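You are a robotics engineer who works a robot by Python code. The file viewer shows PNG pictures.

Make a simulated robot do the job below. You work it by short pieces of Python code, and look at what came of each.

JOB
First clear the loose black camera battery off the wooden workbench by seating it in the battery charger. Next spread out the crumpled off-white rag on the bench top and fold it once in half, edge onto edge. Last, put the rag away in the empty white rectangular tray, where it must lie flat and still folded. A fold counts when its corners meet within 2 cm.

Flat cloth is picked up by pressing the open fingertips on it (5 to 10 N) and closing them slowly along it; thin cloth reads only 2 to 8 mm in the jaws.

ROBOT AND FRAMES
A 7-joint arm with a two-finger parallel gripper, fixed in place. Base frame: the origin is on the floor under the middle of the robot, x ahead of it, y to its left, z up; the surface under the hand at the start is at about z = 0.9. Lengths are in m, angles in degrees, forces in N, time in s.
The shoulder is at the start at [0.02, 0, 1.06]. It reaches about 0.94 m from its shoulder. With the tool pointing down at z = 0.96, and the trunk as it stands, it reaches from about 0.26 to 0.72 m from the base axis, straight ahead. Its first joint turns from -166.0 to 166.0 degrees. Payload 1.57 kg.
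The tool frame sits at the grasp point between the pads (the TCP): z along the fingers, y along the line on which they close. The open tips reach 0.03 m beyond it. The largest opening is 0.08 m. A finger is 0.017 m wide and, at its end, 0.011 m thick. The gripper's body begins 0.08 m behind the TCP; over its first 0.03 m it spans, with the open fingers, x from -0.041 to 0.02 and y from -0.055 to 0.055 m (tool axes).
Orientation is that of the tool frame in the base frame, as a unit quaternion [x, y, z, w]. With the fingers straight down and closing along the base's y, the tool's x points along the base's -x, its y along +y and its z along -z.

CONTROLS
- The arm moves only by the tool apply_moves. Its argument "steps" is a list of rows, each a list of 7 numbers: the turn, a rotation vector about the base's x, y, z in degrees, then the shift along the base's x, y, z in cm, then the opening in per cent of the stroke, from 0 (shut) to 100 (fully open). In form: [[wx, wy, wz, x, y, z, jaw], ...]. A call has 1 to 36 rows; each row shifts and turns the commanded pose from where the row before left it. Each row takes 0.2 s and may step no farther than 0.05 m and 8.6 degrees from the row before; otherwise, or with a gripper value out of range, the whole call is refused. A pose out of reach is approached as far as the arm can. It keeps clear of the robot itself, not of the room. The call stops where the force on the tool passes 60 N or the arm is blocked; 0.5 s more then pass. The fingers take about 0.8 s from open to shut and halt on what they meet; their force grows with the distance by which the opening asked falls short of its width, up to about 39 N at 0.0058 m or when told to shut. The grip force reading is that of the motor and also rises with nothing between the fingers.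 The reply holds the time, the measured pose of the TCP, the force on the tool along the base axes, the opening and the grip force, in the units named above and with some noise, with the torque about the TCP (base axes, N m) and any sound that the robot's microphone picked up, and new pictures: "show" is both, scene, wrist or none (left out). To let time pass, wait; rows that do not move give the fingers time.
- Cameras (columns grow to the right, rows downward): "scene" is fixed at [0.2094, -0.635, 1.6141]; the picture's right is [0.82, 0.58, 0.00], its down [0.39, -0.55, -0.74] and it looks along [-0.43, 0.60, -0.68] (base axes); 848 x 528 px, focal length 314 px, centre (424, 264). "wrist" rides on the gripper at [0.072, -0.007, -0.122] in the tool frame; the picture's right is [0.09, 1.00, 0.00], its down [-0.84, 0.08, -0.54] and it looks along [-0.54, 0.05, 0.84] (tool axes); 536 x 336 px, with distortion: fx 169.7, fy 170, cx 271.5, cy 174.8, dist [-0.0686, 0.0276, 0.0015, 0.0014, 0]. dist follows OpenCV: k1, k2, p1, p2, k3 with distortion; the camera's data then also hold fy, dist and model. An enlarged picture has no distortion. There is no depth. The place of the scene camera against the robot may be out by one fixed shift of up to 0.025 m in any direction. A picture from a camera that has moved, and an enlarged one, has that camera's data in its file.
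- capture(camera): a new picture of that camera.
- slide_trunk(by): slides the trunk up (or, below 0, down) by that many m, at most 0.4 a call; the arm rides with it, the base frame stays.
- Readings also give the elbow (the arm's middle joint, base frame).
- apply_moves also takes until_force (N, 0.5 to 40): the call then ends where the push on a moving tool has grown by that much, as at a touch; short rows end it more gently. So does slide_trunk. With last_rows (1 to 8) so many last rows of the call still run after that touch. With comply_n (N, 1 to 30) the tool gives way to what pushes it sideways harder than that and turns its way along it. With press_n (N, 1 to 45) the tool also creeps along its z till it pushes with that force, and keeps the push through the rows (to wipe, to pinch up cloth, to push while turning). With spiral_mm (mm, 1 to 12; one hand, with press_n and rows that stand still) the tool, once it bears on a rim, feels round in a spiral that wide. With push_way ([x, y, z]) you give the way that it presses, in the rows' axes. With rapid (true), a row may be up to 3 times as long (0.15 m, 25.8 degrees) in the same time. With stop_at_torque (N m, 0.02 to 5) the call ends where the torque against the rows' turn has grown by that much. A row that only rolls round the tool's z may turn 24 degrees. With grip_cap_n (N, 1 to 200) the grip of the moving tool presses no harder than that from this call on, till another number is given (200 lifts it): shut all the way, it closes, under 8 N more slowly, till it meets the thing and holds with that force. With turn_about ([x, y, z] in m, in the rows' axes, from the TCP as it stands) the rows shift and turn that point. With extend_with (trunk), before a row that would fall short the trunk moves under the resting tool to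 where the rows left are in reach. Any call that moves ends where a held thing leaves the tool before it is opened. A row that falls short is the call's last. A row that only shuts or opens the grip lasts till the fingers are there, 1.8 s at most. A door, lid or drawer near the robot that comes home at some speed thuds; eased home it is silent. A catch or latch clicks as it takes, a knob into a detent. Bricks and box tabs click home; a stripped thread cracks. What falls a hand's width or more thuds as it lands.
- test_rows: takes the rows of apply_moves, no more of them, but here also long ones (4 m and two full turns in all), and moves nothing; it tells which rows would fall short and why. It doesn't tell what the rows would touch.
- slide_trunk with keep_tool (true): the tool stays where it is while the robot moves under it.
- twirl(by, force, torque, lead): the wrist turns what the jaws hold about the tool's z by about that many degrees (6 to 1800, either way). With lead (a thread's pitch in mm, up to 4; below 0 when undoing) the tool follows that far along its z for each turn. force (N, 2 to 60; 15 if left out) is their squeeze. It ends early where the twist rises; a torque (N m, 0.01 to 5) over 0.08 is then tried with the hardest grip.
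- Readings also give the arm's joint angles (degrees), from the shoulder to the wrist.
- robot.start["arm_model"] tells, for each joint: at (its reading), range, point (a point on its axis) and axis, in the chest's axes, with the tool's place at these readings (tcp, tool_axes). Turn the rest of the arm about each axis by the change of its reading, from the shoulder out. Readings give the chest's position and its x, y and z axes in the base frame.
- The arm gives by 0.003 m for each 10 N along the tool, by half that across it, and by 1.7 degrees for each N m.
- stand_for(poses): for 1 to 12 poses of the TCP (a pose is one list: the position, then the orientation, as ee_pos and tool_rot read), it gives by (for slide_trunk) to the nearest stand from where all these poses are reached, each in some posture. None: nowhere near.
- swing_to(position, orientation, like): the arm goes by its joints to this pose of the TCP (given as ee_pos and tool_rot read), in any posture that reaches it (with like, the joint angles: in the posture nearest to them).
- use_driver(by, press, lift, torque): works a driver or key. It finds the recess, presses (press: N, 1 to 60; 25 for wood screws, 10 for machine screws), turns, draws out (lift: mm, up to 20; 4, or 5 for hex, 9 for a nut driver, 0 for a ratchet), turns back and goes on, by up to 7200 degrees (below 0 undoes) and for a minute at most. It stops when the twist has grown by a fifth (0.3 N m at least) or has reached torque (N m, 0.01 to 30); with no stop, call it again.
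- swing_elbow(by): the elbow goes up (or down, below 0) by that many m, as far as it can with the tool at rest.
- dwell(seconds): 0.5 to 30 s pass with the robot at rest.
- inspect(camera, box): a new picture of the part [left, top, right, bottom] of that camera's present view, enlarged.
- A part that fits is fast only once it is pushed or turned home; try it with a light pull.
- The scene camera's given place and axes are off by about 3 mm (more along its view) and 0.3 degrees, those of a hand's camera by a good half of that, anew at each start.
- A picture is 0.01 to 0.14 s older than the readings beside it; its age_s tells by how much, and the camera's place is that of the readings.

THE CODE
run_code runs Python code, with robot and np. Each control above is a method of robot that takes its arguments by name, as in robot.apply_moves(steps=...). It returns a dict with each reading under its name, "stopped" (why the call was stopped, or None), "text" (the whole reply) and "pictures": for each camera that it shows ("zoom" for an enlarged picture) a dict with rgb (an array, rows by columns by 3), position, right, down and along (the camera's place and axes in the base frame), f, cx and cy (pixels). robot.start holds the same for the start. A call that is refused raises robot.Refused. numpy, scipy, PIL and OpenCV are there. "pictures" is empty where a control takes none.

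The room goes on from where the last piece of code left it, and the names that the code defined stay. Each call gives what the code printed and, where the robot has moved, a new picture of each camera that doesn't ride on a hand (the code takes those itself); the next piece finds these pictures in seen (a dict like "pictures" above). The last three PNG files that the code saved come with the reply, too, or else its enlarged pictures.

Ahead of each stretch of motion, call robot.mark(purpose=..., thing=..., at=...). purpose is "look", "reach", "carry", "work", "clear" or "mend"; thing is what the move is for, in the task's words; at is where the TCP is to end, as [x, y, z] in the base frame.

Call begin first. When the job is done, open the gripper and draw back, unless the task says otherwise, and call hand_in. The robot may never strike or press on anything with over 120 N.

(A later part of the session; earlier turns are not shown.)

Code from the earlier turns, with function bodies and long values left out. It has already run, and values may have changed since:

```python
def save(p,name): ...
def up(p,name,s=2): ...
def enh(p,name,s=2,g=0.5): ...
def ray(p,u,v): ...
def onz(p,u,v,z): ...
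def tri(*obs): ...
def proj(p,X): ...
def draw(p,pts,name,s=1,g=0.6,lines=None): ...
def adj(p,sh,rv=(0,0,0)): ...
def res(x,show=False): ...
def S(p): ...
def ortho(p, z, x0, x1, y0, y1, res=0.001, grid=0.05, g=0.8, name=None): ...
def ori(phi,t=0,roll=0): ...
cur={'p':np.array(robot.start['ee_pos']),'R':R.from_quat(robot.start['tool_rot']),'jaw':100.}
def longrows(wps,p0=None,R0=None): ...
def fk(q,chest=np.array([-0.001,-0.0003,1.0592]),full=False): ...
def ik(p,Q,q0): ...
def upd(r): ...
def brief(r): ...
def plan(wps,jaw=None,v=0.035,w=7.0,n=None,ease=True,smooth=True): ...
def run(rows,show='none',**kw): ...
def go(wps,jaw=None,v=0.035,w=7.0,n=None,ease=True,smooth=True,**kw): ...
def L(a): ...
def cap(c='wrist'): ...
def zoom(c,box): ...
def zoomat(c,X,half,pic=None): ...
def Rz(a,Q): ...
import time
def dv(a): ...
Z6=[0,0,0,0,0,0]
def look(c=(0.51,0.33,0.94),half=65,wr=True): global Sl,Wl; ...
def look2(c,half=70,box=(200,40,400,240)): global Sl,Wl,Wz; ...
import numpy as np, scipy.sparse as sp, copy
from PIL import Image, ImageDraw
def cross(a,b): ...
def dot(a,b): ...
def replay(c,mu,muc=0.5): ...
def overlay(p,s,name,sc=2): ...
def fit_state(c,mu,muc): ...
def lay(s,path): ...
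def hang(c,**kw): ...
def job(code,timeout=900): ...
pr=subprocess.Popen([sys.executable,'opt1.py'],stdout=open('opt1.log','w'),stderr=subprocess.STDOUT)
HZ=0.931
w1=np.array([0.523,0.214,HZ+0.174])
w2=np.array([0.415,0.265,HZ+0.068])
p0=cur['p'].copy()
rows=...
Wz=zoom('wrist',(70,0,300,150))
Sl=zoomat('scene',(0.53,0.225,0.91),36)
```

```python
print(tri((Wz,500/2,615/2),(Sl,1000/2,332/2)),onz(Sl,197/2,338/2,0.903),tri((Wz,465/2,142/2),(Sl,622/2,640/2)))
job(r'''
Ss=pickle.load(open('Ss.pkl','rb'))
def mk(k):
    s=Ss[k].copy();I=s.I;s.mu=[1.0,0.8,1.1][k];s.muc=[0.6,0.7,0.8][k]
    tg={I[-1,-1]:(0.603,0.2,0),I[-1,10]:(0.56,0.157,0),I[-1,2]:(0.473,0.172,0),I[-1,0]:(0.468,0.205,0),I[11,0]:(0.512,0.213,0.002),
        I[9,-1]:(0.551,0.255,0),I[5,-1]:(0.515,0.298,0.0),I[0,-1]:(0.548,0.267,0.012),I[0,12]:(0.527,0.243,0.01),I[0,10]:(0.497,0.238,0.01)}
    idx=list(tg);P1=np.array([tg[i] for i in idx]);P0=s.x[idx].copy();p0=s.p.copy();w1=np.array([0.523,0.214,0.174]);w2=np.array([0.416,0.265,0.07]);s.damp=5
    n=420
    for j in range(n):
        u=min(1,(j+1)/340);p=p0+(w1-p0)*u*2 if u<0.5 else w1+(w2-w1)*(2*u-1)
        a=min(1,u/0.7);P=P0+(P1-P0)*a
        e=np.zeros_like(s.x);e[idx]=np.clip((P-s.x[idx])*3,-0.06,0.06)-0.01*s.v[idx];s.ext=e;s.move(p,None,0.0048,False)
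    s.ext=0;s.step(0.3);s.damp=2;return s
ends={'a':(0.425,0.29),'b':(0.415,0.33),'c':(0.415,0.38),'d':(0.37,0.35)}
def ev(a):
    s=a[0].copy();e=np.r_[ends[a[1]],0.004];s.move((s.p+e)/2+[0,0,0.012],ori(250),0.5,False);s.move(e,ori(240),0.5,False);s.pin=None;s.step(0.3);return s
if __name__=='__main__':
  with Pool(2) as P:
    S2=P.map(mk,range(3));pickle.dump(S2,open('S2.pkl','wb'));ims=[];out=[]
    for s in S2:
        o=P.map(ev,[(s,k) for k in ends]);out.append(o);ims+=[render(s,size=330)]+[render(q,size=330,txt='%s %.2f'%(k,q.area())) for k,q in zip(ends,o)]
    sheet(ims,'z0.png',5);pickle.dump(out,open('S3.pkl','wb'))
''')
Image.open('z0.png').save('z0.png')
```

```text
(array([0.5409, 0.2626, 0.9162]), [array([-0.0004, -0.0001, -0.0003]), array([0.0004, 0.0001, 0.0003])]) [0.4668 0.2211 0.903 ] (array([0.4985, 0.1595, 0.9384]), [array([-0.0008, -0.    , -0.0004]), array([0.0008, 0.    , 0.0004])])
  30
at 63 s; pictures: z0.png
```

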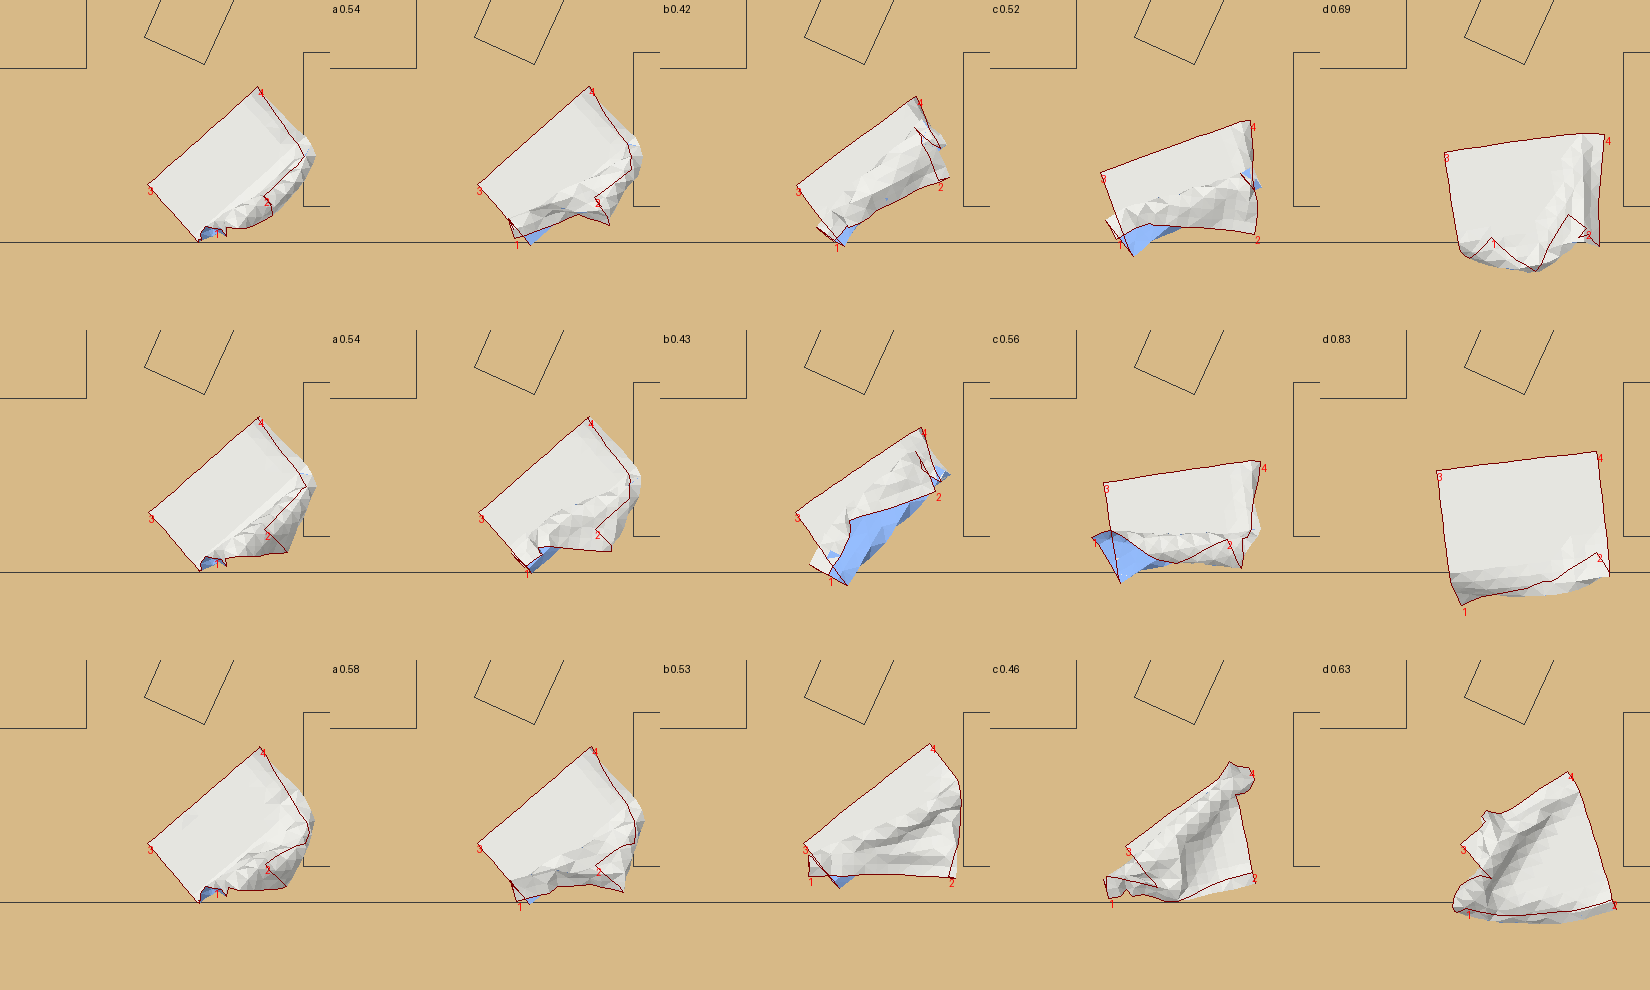

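```python
e=np.array([0.426,0.322,HZ+0.008]); p0=cur['p'].copy()
robot.mark(purpose='work',thing='off-white rag',at=L(e))
r=go([((p0+e)/2+[-0.004,0.004,0.006],ori(244)),(e,ori(228))],v=0.018,w=6)
look2((0.50,0.27,0.92),55,(30,0,350,220))
ortho(Wl,0.905,0.38,0.66,0.12,0.42,0.00035,0.02,1.0,'z2.png')
```

```text
t 64.8 p [0.4253, 0.3198, 0.9373] F [0.1, -0.5, -0.2] T [-0.03, 0.02, 0.08] open 0.0021 grip 38.5 q [-31.5, 31.5, 9.3, 96.7, -6.5, 52.0, -4.5] STOP None
    joints allow a turn about the tool's z of: [230.0, -210.0]
at 65 s; pictures: scene, z1.png, z0.png, z2.png
```

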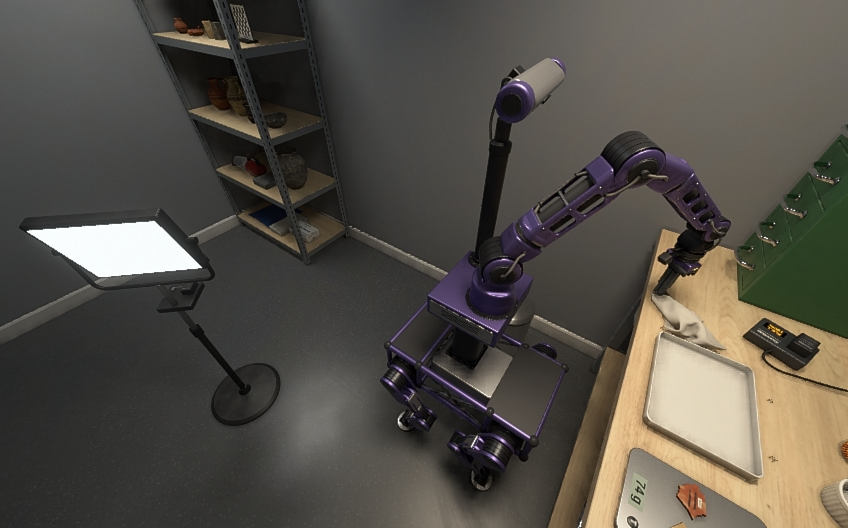

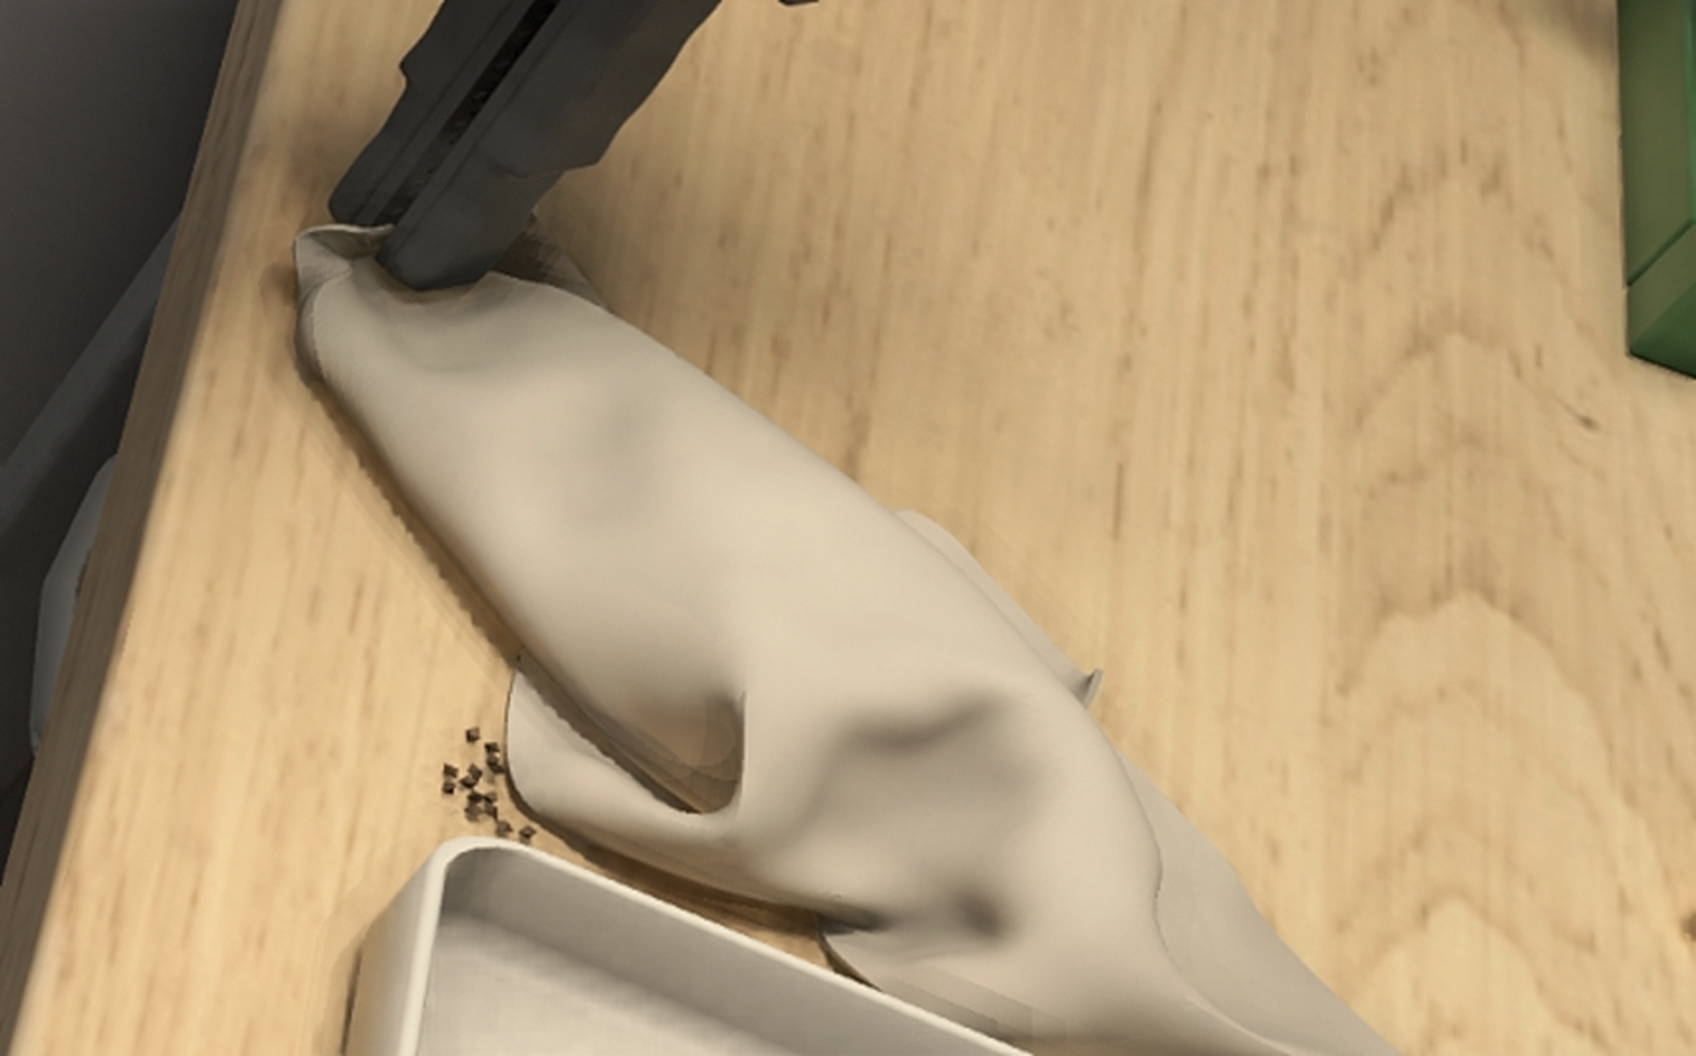

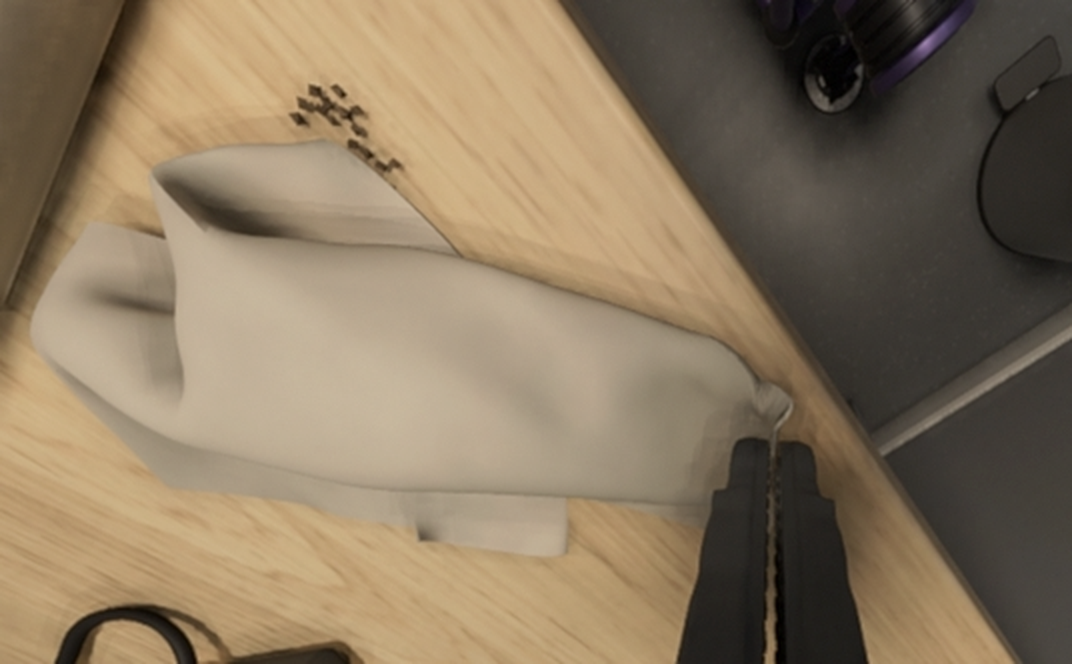

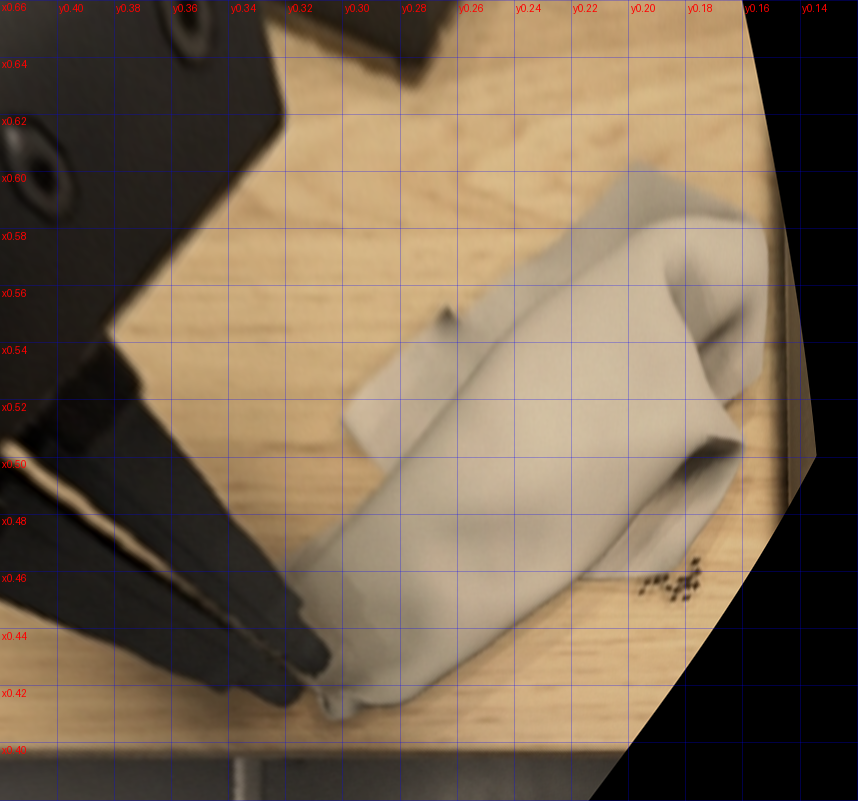

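```python
p0=cur['p'].copy()
robot.mark(purpose='clear',thing='off-white rag',at=L(p0+[0,0,0.05]))
r=run([Z6+[30]])
T3=np.array([0.541,0.263,0.916]); g=np.r_[T3[:2],HZ]+0.005*dv(150)+0.005*dv(230)
robot.mark(purpose='reach',thing='off-white rag',at=L(g+[0,0,0.003]))
r=go([(p0+[0.001,0,0.04],ori(228)),((p0+g)/2+[0,0,0.062],ori(233)),(g+[0,0,0.05],ori(238))],jaw=36,v=0.028)
look2((0.50,0.27,0.92),55,(190,90,350,190))
ortho(Wl,0.905,0.38,0.66,0.12,0.42,0.00035,0.02,1.0,'z2.png')
```

```text
t 65.5 p [0.4256, 0.32, 0.9373] F [0.6, 0.7, 0.0] T [-0.01, -0.03, -0.01] open 0.0242 grip 0.1 q [-31.5, 31.8, 9.4, 96.2, -6.4, 52.8, -4.6] STOP None
    mean force: [0.09, 0.04, 0.02]
    joints allow a turn about the tool's z of: [230.0, -210.0]
t 67.6 p [0.5334, 0.2618, 0.9811] F [-0.4, 0.2, -0.5] T [0.02, 0.0, 0.0] open 0.0292 grip 0.1 q [-21.5, 37.2, 8.6, 79.0, -5.7, 64.1, -27.1] STOP None
    joints allow a turn about the tool's z of: [230.0, -170.0]
at 68 s; pictures: scene, z1.png, z0.png, z2.png
```

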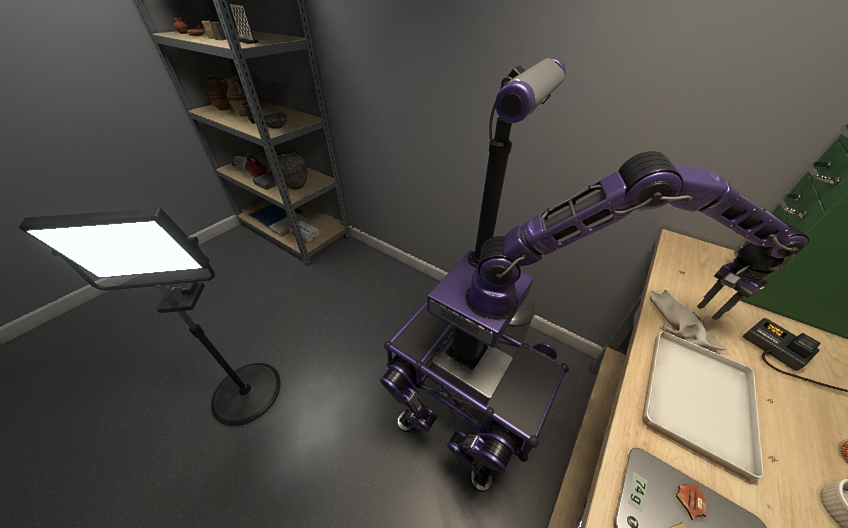

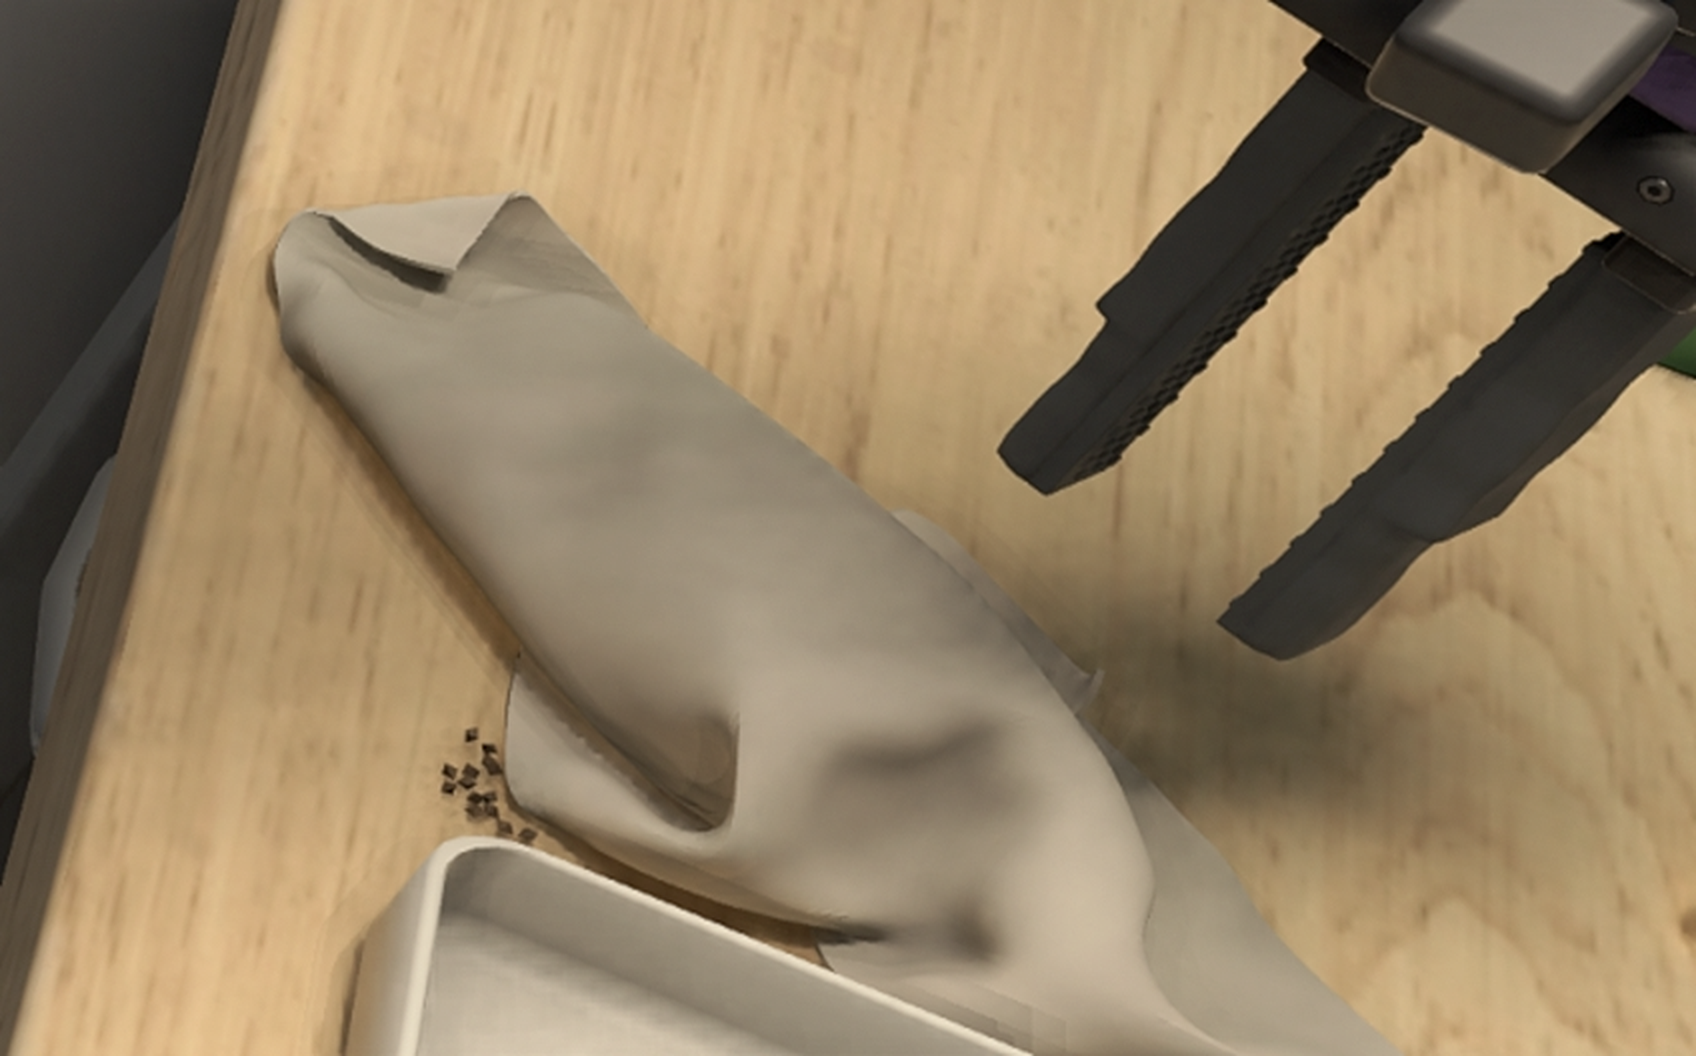

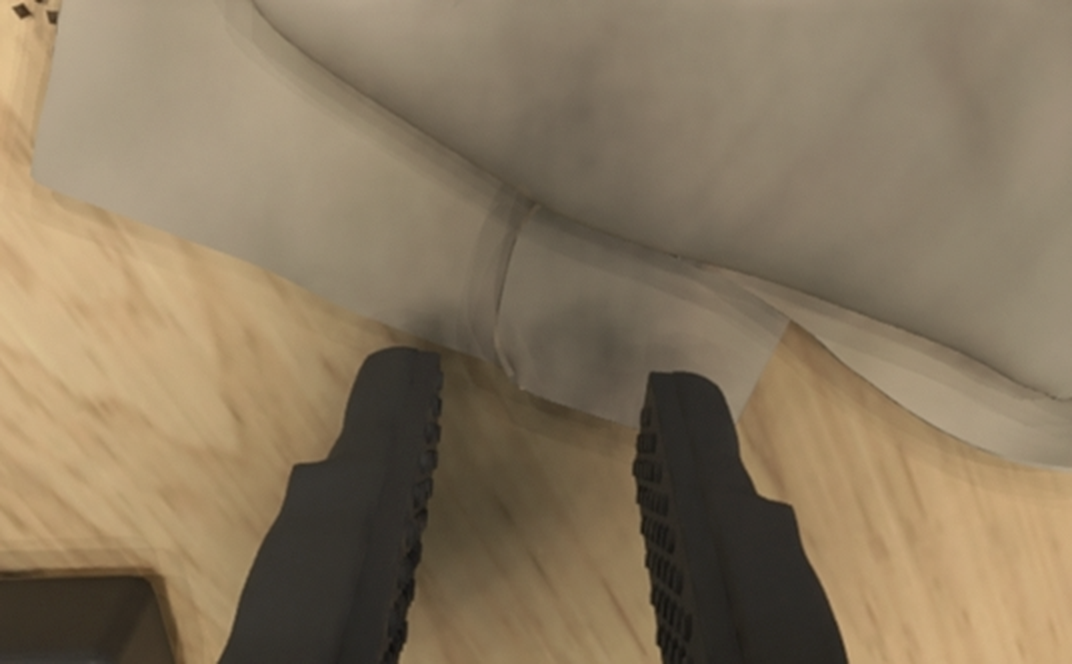

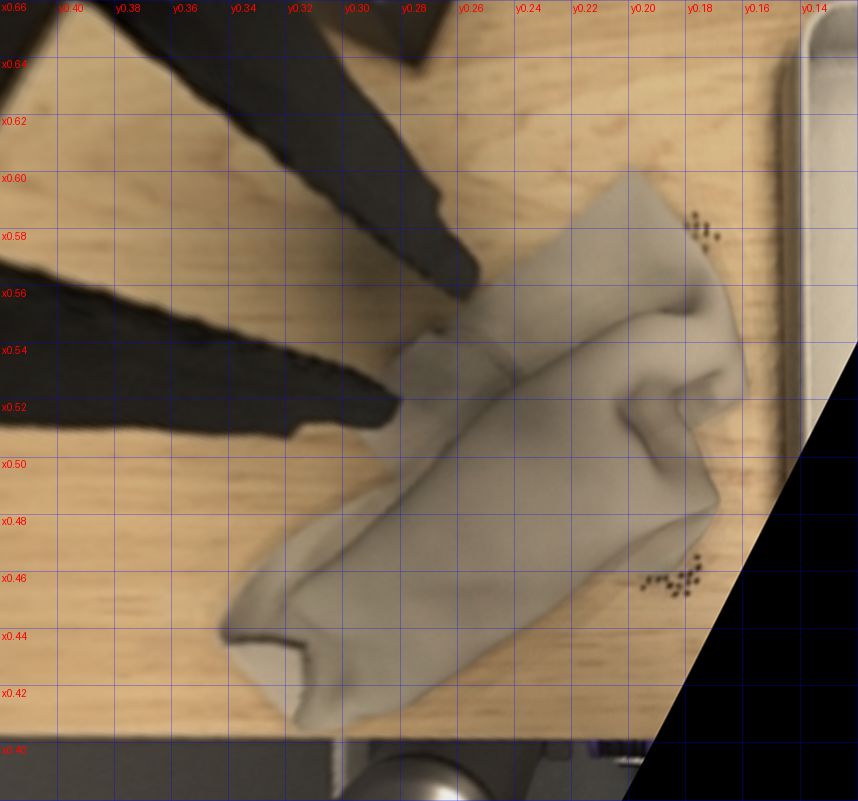

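```python
print(tri((Wz,522/2,388/2),(Sl,1100/2,670/2)))
for k,uv,zz in [('e1',(497,330),0.911),('e2',(540,205),0.909),('fold',(790,322),0.908),('fold2',(738,422),0.91),('botedge',(470,355),0.902),('tube',(600,235),0.925),('C4',(32,178),0.904)]: print(k,onz(Wz,uv[0]/2,uv[1]/2,zz))
enh(zoomat('scene',T3,16),'z1.png',1,0.9)
```

```text
(array([0.542, 0.269, 0.912]), [array([ 0.0002, -0.0001,  0.    ]), array([-0.0002,  0.0001, -0.    ])])
e1 [0.5408 0.2573 0.911 ]
e2 [0.524  0.2414 0.909 ]
fold [0.4927 0.2812 0.908 ]
fold2 [0.5086 0.2947 0.91  ]
botedge [0.5498 0.2623 0.902 ]
tube [0.5155 0.2462 0.925 ]
C4 [0.6016 0.1985 0.904 ]
at 68 s; pictures: z1.png
```

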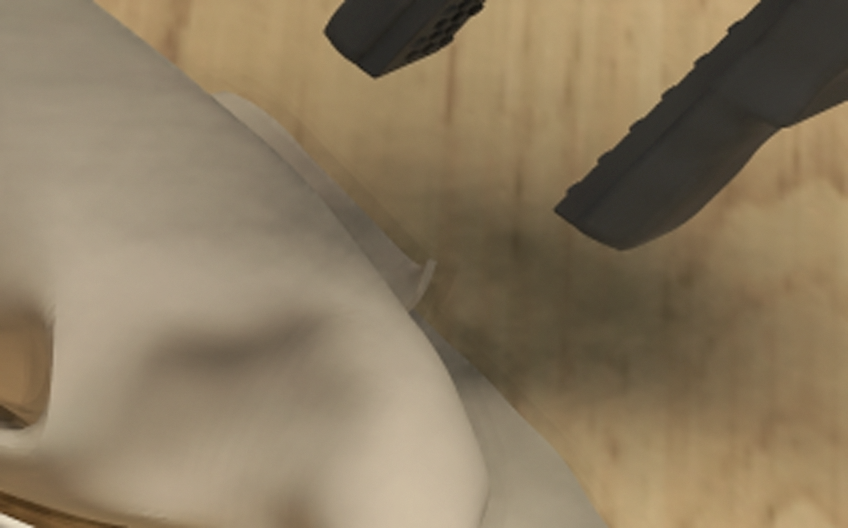

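```python
g=np.array([0.5325,0.2635,HZ]); Rr=ori(236)
robot.mark(purpose='reach',thing='off-white rag',at=L(g+[0,0,0.002]))
r=go([(g+[0,0,0.011],Rr)],v=0.018)
r=run([[0,0,0,0,0,-0.2,36]]*7,until_force=2.5)
look2((0.53,0.26,0.92),25,(200,90,340,185))
```

```text
t 68.6 p [0.5313, 0.2653, 0.9418] F [0.3, -0.1, -0.4] T [-0.01, 0.01, 0.0] open 0.0292 grip 0.0 q [-22.1, 39.7, 8.0, 81.5, -5.9, 59.1, -24.7] STOP None
    joints allow a turn about the tool's z of: [230.0, -180.0]
t 70.3 p [0.5323, 0.265, 0.9329] F [-0.1, 0.7, 1.1] T [-0.01, 0.01, 0.0] open 0.0292 grip 0.0 q [-22.1, 40.4, 8.0, 81.7, -6.0, 58.1, -24.6] STOP stopped in row 6: the force on the tool changed by as much as was asked; the commanded pose now lies on the row's line, as far along as the tool got
    joints allow a turn about the tool's z of: [230.0, -180.0]
    stopped in row 6: the force on the tool changed by as much as was asked; the commanded pose now lies on the row's line, as far along as the tool got
at 71 s; pictures: scene, z1.png, z0.png
```

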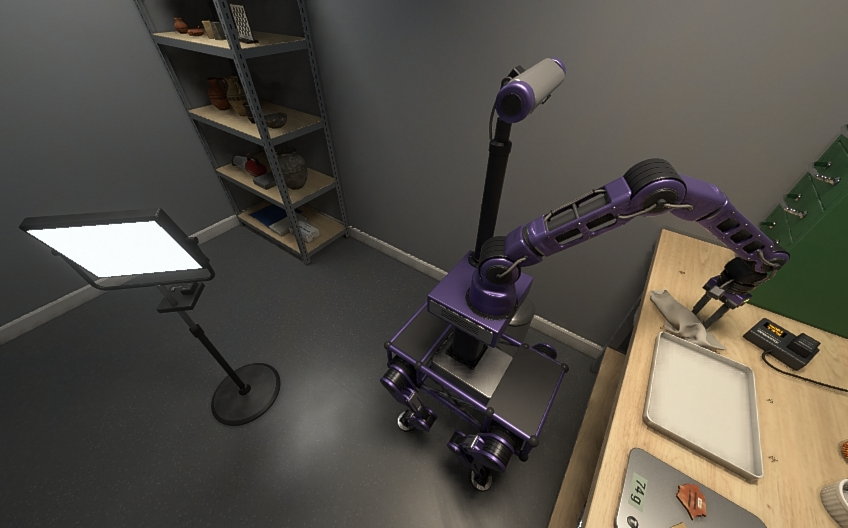

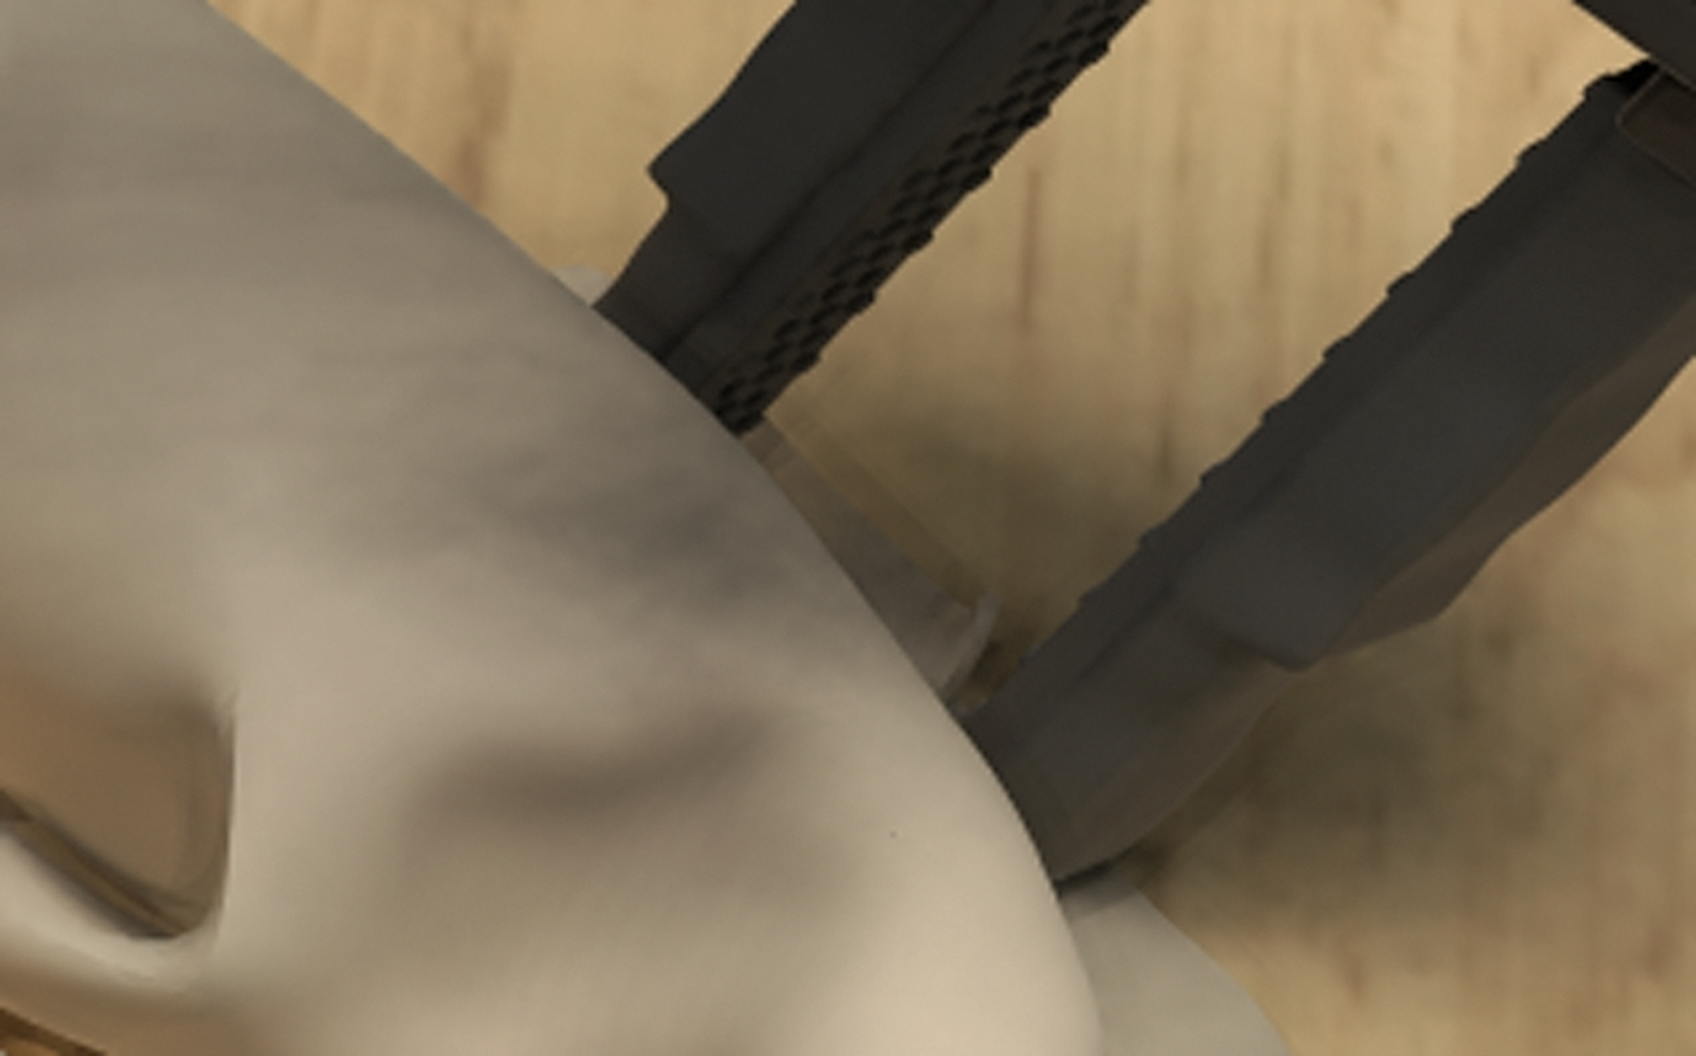

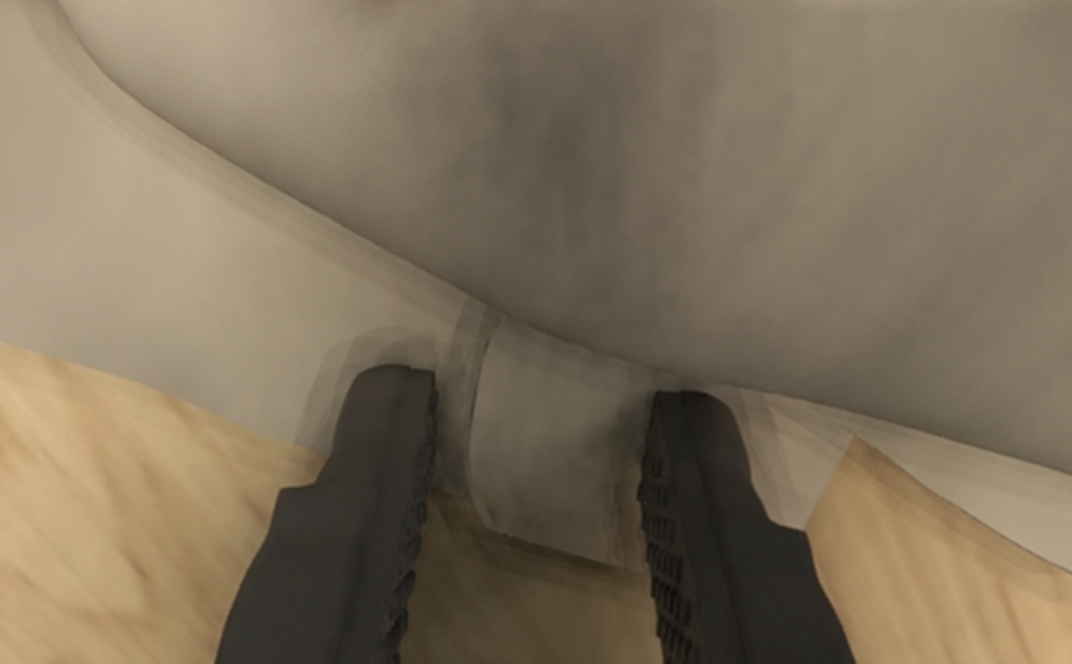

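```python
robot.mark(purpose='work',thing='off-white rag',at=L(cur['p']))
r=run([Z6+[j] for j in (36,31,26,21,16,11,6,0,0)],press_n=2.5)
look2((0.53,0.26,0.92),25,(200,90,340,185))
```

```text
t 77.9 p [0.5325, 0.2647, 0.9316] F [0.1, -0.3, 1.9] T [0.02, -0.02, -0.01] open 0.0019 grip 13.6 q [-22.2, 40.3, 7.9, 82.0, -6.1, 57.8, -24.5] STOP None
    mean force: [-0.02, -0.21, 2.59]
    joints allow a turn about the tool's z of: [230.0, -180.0]
at 78 s; pictures: scene, z1.png, z0.png
```

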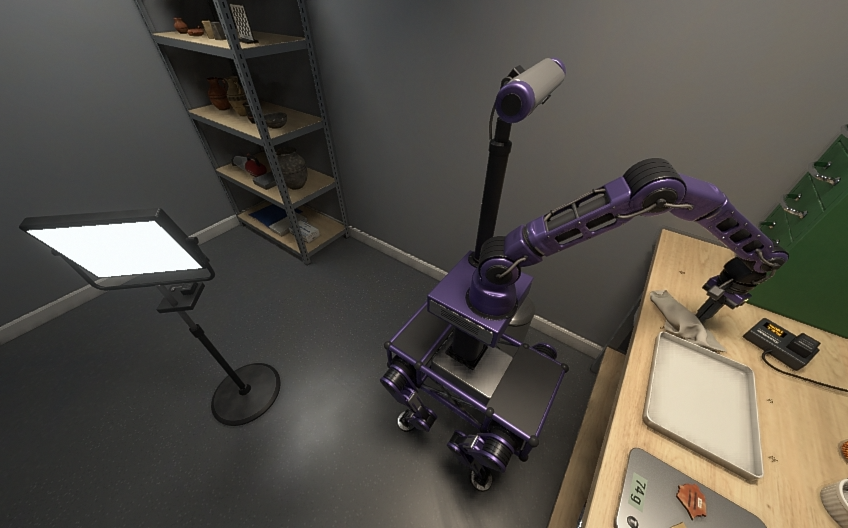

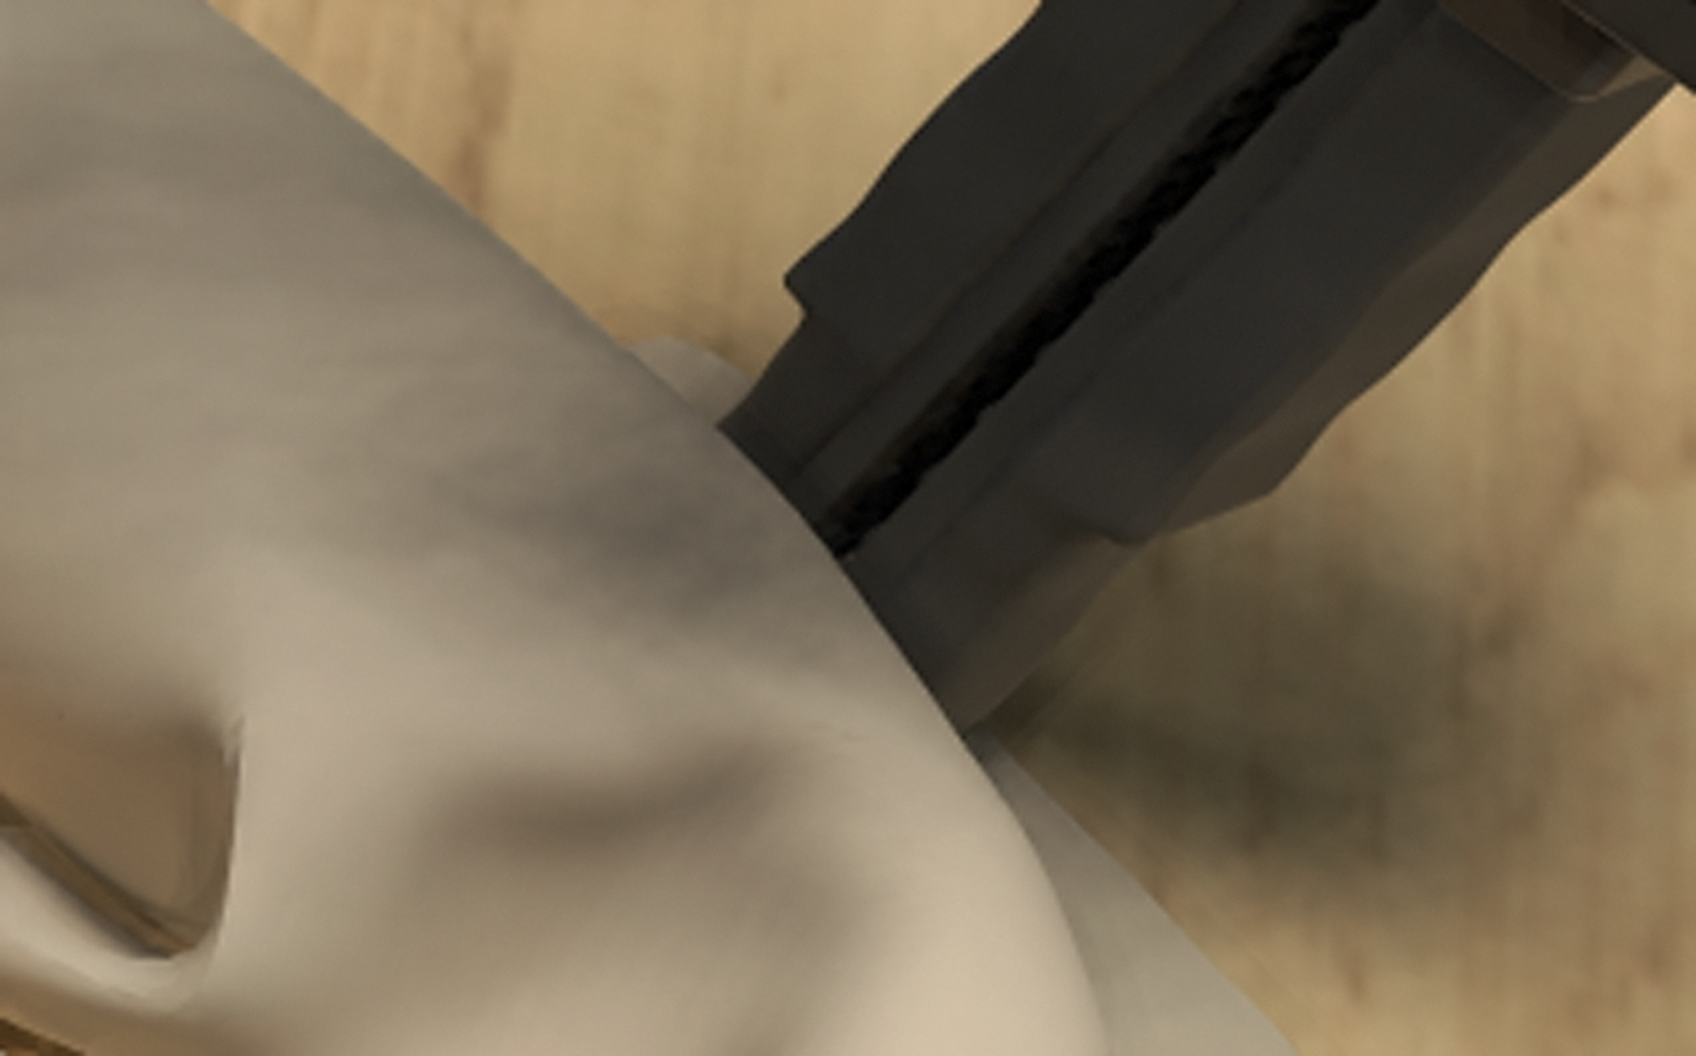

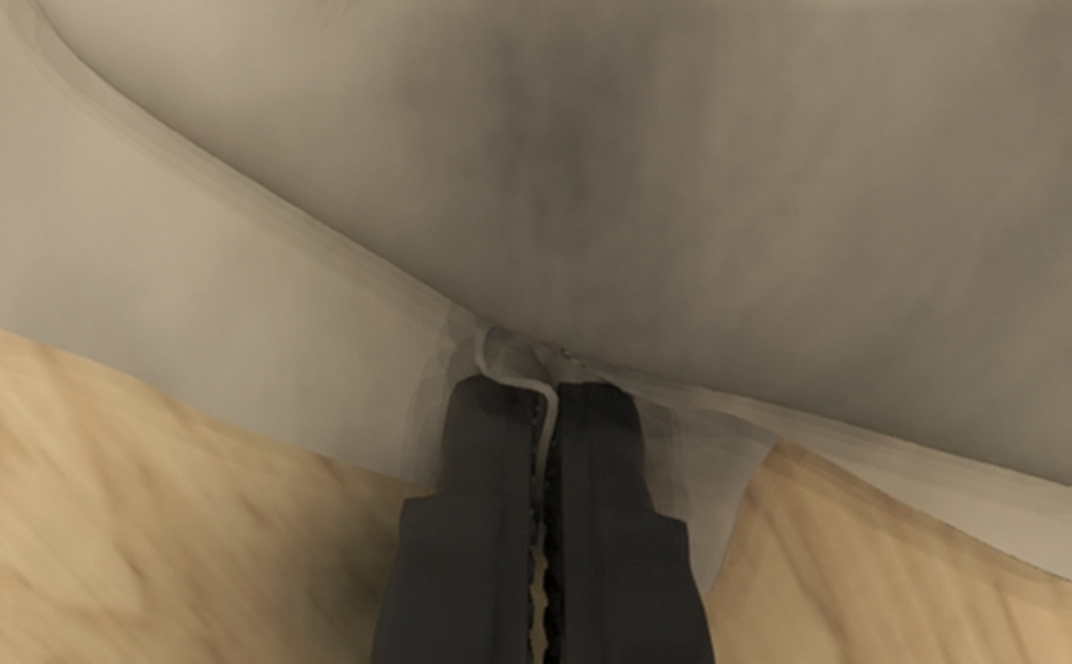

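```python
def tcp(tip,Q): return np.array(tip)-0.03*Q.apply([0,0,1])
ZS=0.901
p0=cur['p'].copy(); Qe=ori(140,0,-15)
wps=[(p0+[0.003,0.004,0.025],ori(232)),(tcp([0.555,0.32,ZS+0.05],ori(190)),ori(190,0,-4)),(tcp([0.582,0.378,ZS+0.03],Qe),Qe)]
rows=plan(wps,v=0.018,w=7); print(len(rows),robot.test_rows(steps=rows)['text'])
robot.mark(purpose='work',thing='off-white rag',at=L(tcp([0.60,0.40,ZS+0.005],Qe)))
r=run(rows)
look2((0.51,0.29,0.92),58,(60,0,380,220))
ortho(Wl,0.905,0.38,0.66,0.12,0.46,0.0004,0.02,1.0,'z2.png')
```

```text
19 every row is in reach
t 82.2 p [0.5764, 0.3719, 0.9594] F [0.8, -0.3, 0.6] T [-0.01, 0.01, 0.03] open 0.0019 grip 13.0 q [-37.2, 45.2, -8.7, 69.6, 14.1, 51.7, 64.3] STOP None
    joints allow a turn about the tool's z of: [120.0, -270.0]
at 82 s; pictures: scene, z1.png, z0.png, z2.png
```

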